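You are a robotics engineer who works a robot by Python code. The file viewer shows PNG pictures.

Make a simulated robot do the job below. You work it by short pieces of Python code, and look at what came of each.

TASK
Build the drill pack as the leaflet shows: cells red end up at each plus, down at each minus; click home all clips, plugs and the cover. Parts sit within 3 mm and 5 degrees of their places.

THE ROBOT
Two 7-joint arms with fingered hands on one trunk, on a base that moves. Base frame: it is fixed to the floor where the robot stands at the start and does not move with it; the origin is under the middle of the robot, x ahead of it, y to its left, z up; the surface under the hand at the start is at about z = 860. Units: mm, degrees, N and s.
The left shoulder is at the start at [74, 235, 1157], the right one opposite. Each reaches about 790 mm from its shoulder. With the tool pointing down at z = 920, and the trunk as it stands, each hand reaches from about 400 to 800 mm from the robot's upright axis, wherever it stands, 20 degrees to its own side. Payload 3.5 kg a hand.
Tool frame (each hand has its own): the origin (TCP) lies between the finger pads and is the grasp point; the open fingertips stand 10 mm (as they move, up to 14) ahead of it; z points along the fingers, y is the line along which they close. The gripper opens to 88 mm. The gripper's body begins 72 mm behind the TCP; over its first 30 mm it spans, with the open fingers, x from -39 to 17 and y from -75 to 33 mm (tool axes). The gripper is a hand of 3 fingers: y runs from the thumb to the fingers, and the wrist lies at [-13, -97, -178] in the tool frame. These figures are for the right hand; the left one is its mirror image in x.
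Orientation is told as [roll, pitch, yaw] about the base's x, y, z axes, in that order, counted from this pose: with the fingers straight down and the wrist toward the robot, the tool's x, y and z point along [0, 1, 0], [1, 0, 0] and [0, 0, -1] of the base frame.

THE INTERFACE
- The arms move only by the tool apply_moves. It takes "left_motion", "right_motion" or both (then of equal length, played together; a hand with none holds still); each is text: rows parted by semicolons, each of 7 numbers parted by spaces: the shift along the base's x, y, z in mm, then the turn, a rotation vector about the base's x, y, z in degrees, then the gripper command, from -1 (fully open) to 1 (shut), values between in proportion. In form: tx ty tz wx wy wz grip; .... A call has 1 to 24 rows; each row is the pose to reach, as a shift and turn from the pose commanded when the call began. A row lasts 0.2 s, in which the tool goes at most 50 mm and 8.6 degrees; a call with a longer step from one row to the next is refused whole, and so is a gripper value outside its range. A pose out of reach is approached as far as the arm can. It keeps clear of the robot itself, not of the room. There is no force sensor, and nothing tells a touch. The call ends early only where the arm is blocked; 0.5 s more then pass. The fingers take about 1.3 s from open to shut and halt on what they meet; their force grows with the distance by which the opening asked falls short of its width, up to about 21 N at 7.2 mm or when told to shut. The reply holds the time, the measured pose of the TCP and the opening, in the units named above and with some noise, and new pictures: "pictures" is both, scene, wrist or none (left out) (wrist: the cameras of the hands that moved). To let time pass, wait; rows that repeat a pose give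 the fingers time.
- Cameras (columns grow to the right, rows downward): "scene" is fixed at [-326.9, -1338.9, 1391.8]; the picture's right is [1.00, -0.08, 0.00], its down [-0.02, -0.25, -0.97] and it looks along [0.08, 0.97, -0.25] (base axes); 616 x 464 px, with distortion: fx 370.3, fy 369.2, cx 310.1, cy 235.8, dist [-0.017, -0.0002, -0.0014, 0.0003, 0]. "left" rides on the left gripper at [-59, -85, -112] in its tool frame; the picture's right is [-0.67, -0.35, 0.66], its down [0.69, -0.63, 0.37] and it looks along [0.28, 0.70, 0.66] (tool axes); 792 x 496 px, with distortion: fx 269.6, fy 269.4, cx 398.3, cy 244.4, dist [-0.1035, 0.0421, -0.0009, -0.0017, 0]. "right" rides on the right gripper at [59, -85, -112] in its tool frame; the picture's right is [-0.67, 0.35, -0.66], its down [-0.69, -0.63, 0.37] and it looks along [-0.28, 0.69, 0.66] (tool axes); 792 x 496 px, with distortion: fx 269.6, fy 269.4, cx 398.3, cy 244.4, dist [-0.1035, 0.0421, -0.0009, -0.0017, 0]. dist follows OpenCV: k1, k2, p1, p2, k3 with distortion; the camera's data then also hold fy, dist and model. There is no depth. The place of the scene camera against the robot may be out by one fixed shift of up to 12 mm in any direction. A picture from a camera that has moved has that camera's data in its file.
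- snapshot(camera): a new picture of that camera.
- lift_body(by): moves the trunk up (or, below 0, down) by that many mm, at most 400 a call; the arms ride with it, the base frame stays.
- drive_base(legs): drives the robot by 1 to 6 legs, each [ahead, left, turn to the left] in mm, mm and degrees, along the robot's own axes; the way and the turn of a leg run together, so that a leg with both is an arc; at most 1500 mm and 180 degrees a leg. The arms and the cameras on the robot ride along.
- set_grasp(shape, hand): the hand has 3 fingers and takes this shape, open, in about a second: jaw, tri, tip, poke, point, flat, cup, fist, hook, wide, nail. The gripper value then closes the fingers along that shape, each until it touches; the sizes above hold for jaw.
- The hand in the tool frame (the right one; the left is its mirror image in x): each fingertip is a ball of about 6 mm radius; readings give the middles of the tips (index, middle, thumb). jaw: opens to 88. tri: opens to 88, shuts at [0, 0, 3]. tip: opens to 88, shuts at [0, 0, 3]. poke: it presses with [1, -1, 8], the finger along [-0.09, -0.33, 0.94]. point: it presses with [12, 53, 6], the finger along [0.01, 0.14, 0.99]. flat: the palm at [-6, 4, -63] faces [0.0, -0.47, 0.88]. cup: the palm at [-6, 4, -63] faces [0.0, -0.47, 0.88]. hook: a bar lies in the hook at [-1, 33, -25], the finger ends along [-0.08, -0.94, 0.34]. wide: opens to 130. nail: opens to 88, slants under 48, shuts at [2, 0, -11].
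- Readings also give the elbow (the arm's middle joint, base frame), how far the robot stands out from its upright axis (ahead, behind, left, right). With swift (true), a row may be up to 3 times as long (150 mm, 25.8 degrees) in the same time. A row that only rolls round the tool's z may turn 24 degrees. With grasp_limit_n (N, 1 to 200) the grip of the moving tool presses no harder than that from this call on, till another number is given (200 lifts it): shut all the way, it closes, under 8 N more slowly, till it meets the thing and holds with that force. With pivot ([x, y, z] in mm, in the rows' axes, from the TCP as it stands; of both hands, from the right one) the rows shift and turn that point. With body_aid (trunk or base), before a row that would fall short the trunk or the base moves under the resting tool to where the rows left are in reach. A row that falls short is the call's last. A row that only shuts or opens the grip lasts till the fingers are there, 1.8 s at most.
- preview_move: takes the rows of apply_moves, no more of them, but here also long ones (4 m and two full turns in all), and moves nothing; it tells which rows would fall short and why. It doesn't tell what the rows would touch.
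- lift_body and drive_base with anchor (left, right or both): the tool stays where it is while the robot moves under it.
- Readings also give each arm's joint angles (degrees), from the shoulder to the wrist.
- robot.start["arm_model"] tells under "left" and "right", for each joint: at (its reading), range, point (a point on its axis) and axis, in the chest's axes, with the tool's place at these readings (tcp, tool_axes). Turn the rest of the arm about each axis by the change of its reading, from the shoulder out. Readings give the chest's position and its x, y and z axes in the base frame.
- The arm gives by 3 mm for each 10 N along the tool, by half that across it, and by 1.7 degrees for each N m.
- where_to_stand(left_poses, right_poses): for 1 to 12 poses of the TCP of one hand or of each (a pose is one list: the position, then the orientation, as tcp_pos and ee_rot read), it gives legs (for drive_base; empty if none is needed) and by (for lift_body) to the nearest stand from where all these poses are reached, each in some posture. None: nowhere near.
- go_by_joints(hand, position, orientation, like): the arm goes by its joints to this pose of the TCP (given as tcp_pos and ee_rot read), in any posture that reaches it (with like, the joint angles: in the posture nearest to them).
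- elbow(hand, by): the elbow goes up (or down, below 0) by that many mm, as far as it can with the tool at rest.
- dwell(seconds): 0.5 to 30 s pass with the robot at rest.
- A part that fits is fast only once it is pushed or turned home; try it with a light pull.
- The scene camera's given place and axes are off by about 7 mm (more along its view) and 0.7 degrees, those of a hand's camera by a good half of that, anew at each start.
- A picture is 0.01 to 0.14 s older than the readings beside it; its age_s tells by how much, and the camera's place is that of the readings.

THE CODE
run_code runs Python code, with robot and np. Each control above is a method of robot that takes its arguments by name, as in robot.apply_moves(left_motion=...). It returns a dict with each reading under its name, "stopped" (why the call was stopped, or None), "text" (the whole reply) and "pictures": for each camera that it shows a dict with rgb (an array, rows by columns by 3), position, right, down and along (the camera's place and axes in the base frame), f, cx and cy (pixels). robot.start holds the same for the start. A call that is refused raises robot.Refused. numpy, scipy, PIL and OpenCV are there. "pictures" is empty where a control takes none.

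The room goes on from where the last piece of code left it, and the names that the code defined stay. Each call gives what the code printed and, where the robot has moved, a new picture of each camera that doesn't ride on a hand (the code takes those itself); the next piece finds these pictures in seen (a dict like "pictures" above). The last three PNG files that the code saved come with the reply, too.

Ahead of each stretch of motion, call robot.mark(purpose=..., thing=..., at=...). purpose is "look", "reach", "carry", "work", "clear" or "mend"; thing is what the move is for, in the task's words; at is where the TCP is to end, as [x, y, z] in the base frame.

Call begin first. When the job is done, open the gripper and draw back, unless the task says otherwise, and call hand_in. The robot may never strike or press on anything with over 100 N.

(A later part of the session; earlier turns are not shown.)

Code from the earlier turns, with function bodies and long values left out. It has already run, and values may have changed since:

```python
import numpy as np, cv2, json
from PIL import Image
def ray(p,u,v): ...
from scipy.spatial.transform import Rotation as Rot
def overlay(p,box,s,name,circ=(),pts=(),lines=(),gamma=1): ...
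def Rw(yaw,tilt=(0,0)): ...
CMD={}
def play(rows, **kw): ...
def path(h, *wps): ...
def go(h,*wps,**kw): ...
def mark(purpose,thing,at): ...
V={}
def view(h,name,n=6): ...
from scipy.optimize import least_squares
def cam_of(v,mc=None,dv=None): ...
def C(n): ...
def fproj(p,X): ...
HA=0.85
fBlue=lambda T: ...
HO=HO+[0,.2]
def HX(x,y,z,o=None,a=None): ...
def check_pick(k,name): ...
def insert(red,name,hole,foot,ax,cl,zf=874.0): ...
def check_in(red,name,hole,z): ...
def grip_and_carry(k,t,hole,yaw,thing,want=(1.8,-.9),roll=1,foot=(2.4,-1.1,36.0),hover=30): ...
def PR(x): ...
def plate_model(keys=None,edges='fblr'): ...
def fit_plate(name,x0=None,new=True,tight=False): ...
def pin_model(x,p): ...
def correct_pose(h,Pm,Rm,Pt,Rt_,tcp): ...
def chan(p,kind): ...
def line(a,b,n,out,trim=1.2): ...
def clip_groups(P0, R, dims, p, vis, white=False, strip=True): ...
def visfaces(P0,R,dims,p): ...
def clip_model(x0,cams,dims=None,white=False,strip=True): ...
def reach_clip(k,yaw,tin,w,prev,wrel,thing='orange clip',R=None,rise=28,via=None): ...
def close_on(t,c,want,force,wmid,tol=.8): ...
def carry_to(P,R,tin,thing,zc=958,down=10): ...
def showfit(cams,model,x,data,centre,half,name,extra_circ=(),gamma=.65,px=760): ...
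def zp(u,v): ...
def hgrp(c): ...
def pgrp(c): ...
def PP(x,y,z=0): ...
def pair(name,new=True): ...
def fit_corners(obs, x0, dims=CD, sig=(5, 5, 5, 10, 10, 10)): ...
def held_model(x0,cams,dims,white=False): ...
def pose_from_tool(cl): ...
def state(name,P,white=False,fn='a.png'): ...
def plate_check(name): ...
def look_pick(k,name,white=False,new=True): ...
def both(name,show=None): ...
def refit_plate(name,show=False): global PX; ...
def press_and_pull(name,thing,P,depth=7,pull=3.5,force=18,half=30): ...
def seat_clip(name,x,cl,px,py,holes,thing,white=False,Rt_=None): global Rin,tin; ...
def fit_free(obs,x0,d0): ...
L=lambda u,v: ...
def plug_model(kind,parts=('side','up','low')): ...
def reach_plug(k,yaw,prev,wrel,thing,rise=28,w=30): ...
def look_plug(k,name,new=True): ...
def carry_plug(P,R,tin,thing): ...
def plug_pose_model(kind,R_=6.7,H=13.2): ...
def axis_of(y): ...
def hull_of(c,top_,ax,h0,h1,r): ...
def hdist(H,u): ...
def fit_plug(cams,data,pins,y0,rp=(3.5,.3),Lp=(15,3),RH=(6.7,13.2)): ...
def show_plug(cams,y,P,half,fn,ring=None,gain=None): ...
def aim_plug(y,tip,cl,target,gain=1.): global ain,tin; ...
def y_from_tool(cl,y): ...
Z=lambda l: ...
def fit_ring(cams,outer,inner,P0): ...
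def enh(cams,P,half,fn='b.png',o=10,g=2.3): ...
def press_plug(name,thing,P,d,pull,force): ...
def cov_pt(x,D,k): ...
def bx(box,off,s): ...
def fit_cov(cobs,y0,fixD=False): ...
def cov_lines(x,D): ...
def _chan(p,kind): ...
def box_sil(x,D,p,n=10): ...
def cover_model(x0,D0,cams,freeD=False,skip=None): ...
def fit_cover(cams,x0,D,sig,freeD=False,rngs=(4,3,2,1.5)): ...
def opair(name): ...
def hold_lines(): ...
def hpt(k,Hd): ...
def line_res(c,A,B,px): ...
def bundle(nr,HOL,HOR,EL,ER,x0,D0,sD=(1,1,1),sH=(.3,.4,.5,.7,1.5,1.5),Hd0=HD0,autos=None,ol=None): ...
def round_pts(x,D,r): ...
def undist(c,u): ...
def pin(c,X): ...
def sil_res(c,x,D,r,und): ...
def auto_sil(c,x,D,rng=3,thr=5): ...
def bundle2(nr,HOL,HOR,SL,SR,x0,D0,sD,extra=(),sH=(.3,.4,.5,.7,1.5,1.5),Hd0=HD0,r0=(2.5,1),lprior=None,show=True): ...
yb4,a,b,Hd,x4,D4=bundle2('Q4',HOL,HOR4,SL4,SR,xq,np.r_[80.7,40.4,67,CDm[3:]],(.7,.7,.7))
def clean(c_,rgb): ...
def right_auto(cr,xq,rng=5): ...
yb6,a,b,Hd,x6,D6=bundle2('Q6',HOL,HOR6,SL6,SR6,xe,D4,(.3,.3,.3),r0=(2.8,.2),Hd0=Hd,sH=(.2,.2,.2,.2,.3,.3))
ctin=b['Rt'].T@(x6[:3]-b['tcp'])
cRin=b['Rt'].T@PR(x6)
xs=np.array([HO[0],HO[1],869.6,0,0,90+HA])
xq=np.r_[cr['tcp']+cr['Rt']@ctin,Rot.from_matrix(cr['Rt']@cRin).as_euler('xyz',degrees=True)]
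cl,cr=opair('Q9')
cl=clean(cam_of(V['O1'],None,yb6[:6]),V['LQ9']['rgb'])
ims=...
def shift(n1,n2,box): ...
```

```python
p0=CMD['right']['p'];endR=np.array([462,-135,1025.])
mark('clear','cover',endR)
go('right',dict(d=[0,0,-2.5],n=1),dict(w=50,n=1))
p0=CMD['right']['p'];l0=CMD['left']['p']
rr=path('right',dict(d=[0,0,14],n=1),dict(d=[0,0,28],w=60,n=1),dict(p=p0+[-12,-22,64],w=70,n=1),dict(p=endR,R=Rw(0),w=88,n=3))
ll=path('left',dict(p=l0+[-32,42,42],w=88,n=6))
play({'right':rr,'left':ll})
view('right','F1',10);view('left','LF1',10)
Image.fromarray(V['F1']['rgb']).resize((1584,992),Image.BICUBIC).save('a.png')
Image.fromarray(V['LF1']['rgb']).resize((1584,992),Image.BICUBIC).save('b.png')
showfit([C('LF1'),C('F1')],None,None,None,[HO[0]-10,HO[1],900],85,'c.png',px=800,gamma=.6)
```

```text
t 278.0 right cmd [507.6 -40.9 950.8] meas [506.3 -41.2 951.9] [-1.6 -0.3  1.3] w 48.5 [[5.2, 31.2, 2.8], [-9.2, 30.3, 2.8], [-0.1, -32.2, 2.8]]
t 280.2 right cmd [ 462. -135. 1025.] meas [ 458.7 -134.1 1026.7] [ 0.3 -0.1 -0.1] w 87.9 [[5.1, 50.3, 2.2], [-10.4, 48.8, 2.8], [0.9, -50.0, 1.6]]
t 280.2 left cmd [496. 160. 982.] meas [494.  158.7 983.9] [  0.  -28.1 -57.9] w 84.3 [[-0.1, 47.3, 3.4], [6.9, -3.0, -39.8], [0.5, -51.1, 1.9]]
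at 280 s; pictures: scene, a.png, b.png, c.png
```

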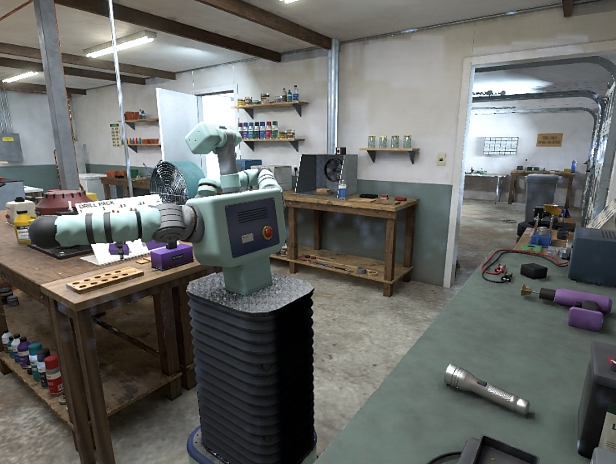

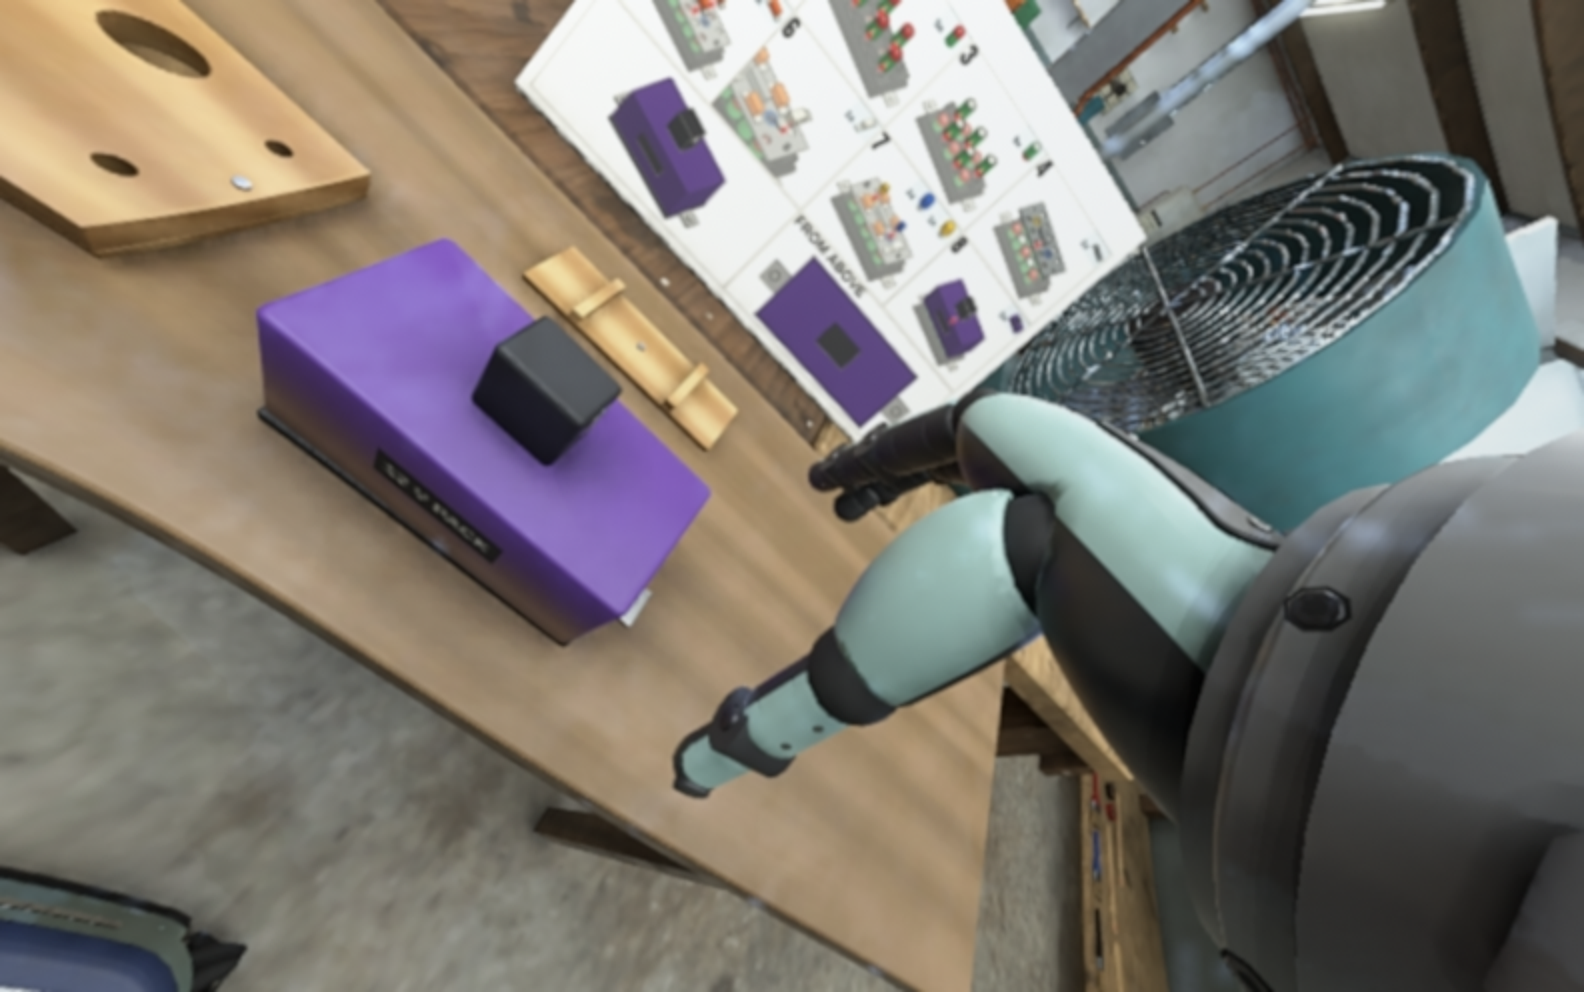

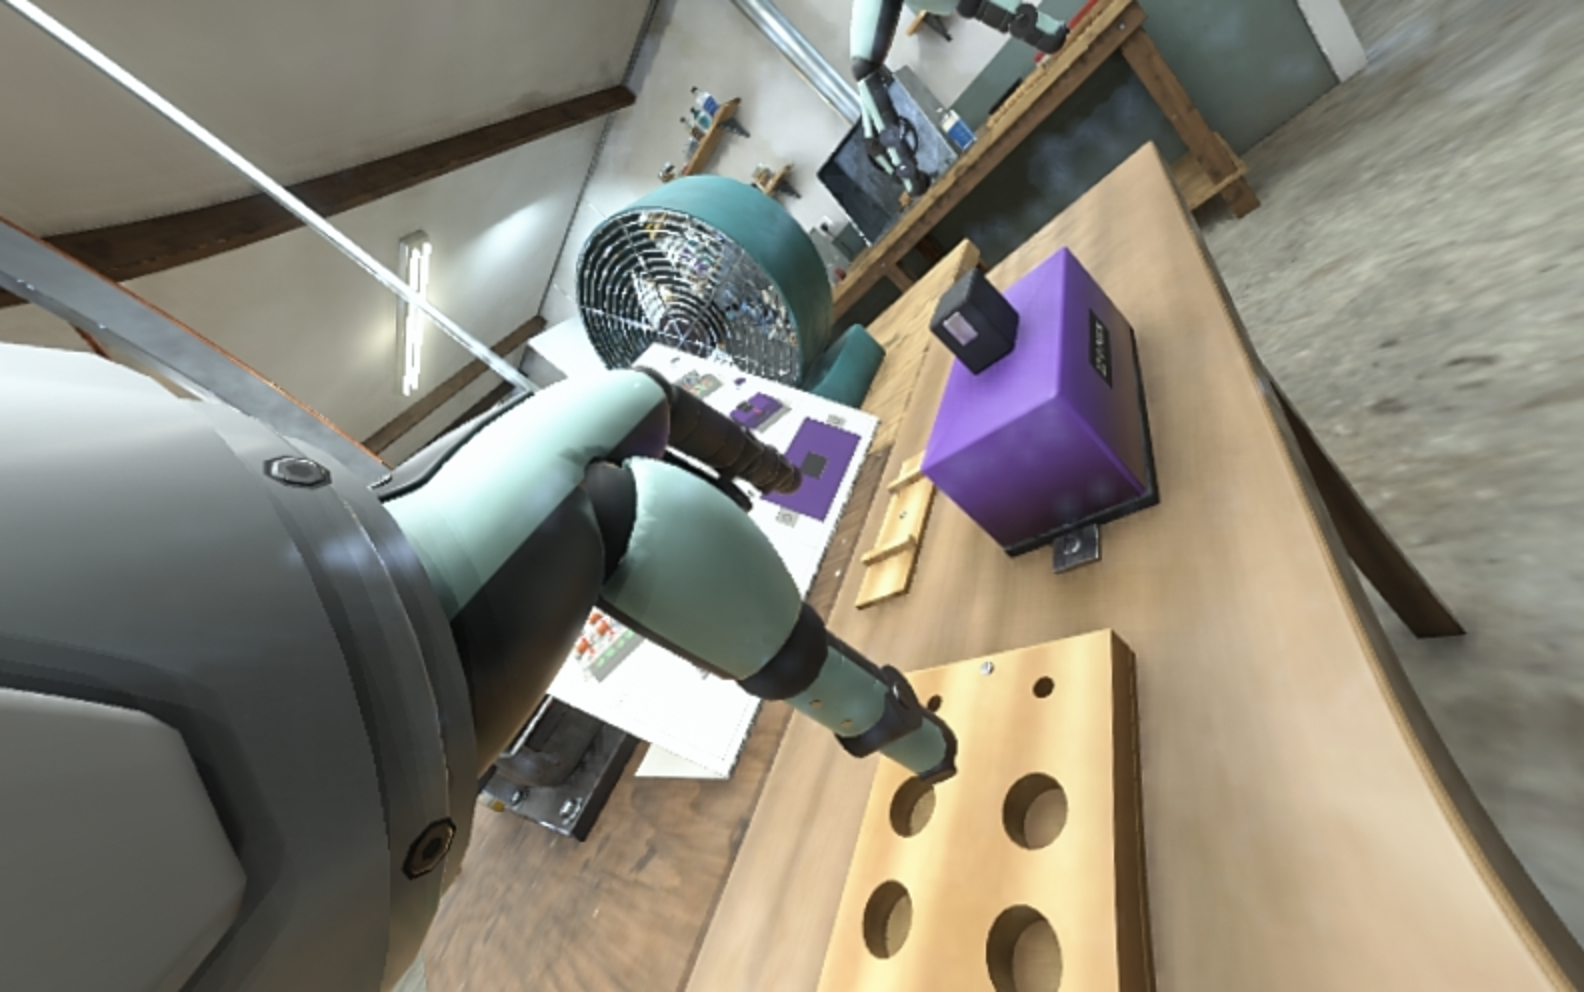

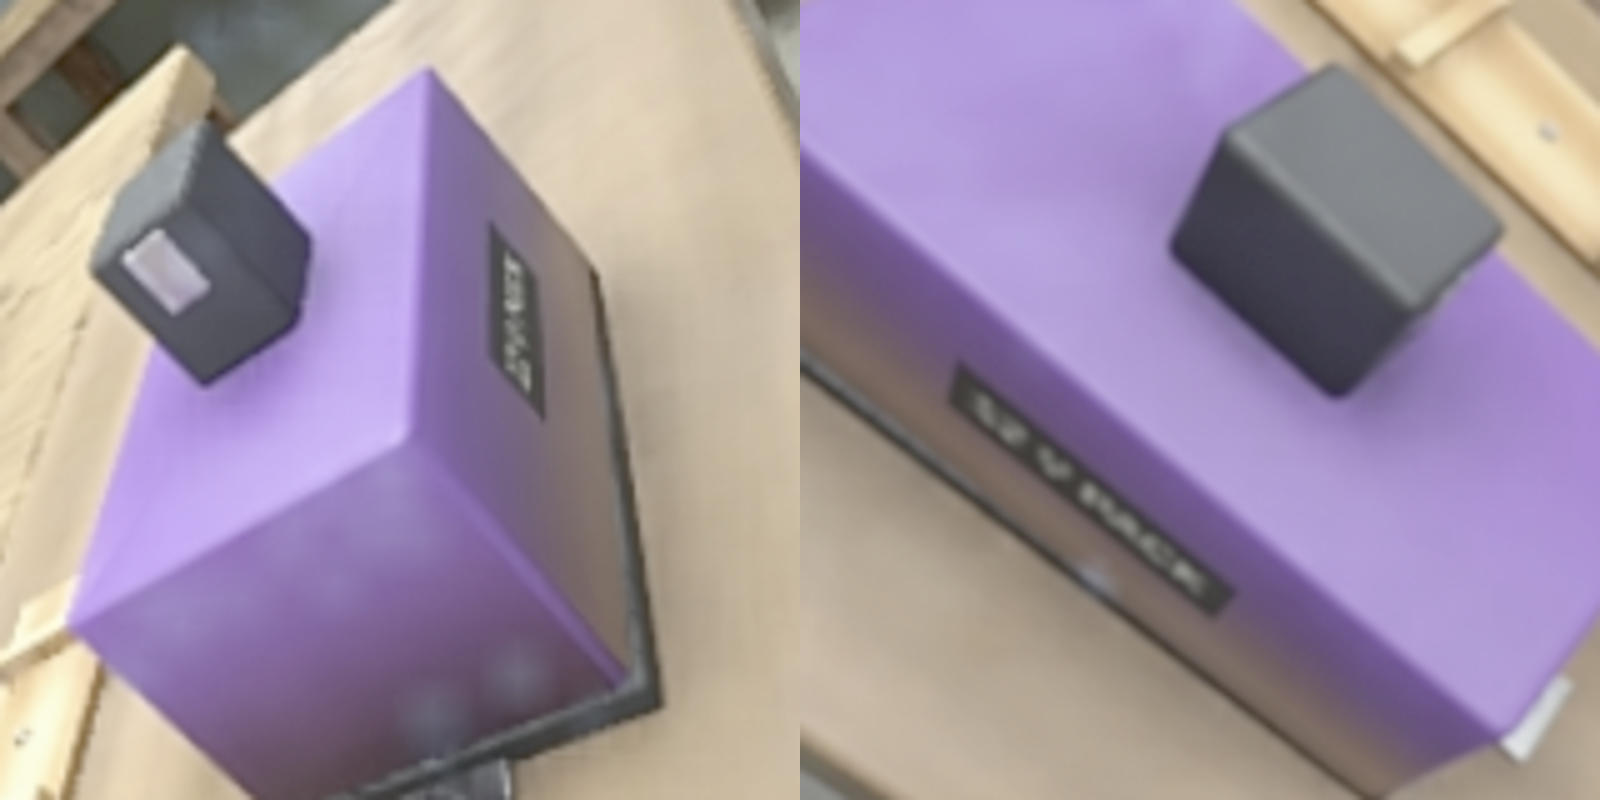

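```python
for n in('F1','LF1'): V[n]['dv']=np.zeros(6)
V['LF1']['dv']=yb6[:6].copy()
cams=[C('LF1'),C('F1')]
y,m,data=fit_cover(cams,xs,D4-[.5,.5,.5,0,0,0],[3,3,3,2,2,2])
print('against its place',(y-xs).round(1))
overlay(C('LF1'),(485,215,595,295),9,'a.png',gamma=.5);0
```

```text
cover [503.42, -41.04, 871.93, -0.28, 0.39, 89.5] [0.15, 0.09, 0.09, 0.19, 0.11, 0.09] (68, 65)
against its place [ 1.1 -0.9  2.3 -0.3  0.4 -1.4]
at 280 s; pictures: a.png
```

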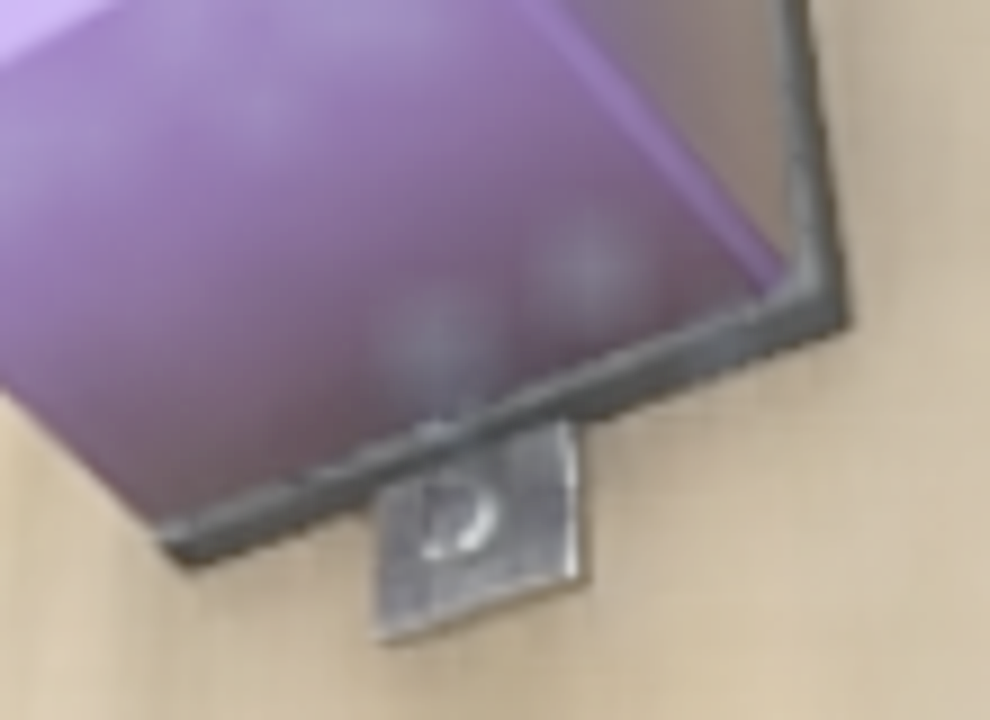

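```python
z_=bx((485,215),0,9)
c0=C('LF1');H_=[(('B',-1,1),z_(853,325)),(('B',1,1),z_(190,573)),(('G',1,1),z_(158,540))]
def f(d): c_=cam_of(V['LF1'],None,np.r_[d,yb6[3:6]]);return np.r_[np.concatenate([fproj(c_,hpt(k,Hd))[0]-u for k,u in H_])/.3,(d-yb6[:3])/2]
d=least_squares(f,yb6[:3]).x;c_=cam_of(V['LF1'],None,np.r_[d,yb6[3:6]]);print(d,f(d)[:6]*.3)
def rim_height(c_,px):
    out=[]
    for u in px:
        r=ray(c_,*u);n=np.array([-np.sin(np.radians(HA)),np.cos(np.radians(HA)),0]);P0=HX(0,80.5,0);t=((P0-c_['position'])@n)/(r@n);out.append(round((c_['position']+t*r)[2]-Hd[4],1))
    return out
print('final rim over flange',rim_height(c_,[z_(200,515),z_(480,408),z_(750,302)]))
w_=bx((480,110),0,6);c7=cam_of(V['O1'],None,yb6[:6])
print('before the press',rim_height(c7,[w_(130,927),w_(380,838),w_(600,752)]))
ims=[overlay(clean(c7,V['LQ7']['rgb']),(485,215,610,290),6,None,gamma=.5),overlay(clean(c7,V['LQ9']['rgb']),(485,215,610,290),6,None,gamma=.5),cv2.resize(overlay(c0,(492,228,592,288),7.5,None,gamma=.5),(750,450))]
Image.fromarray(np.vstack(ims)).save('a.png')
```

```text
[-1.1  3.7  3.4] [ 0.2  0.2  0.1 -0.1 -0.3 -0.1]
final rim over flange [np.float64(-0.4), np.float64(-0.5), np.float64(-0.4)]
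before the press [np.float64(4.8), np.float64(2.7), np.float64(2.0)]
at 280 s; pictures: a.png
```

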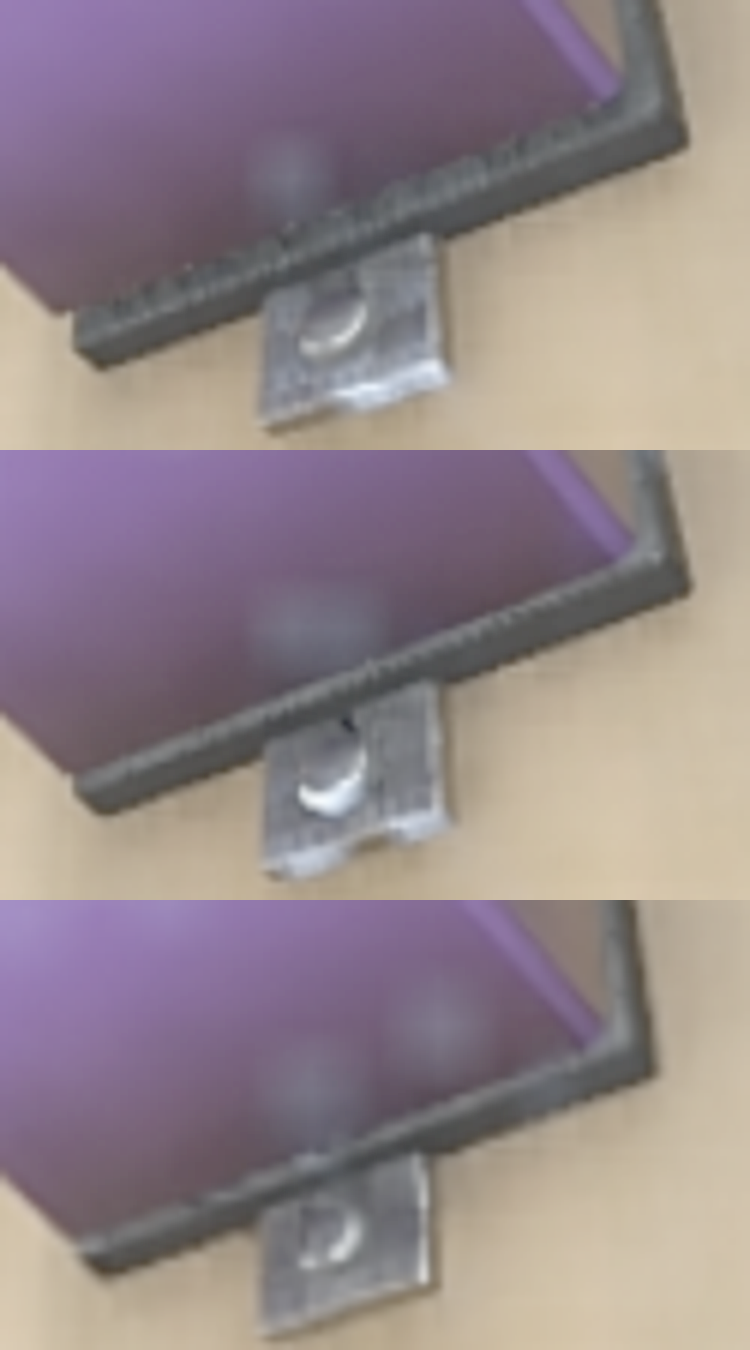

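Request:
hand_in()

```text
Handed in.
```

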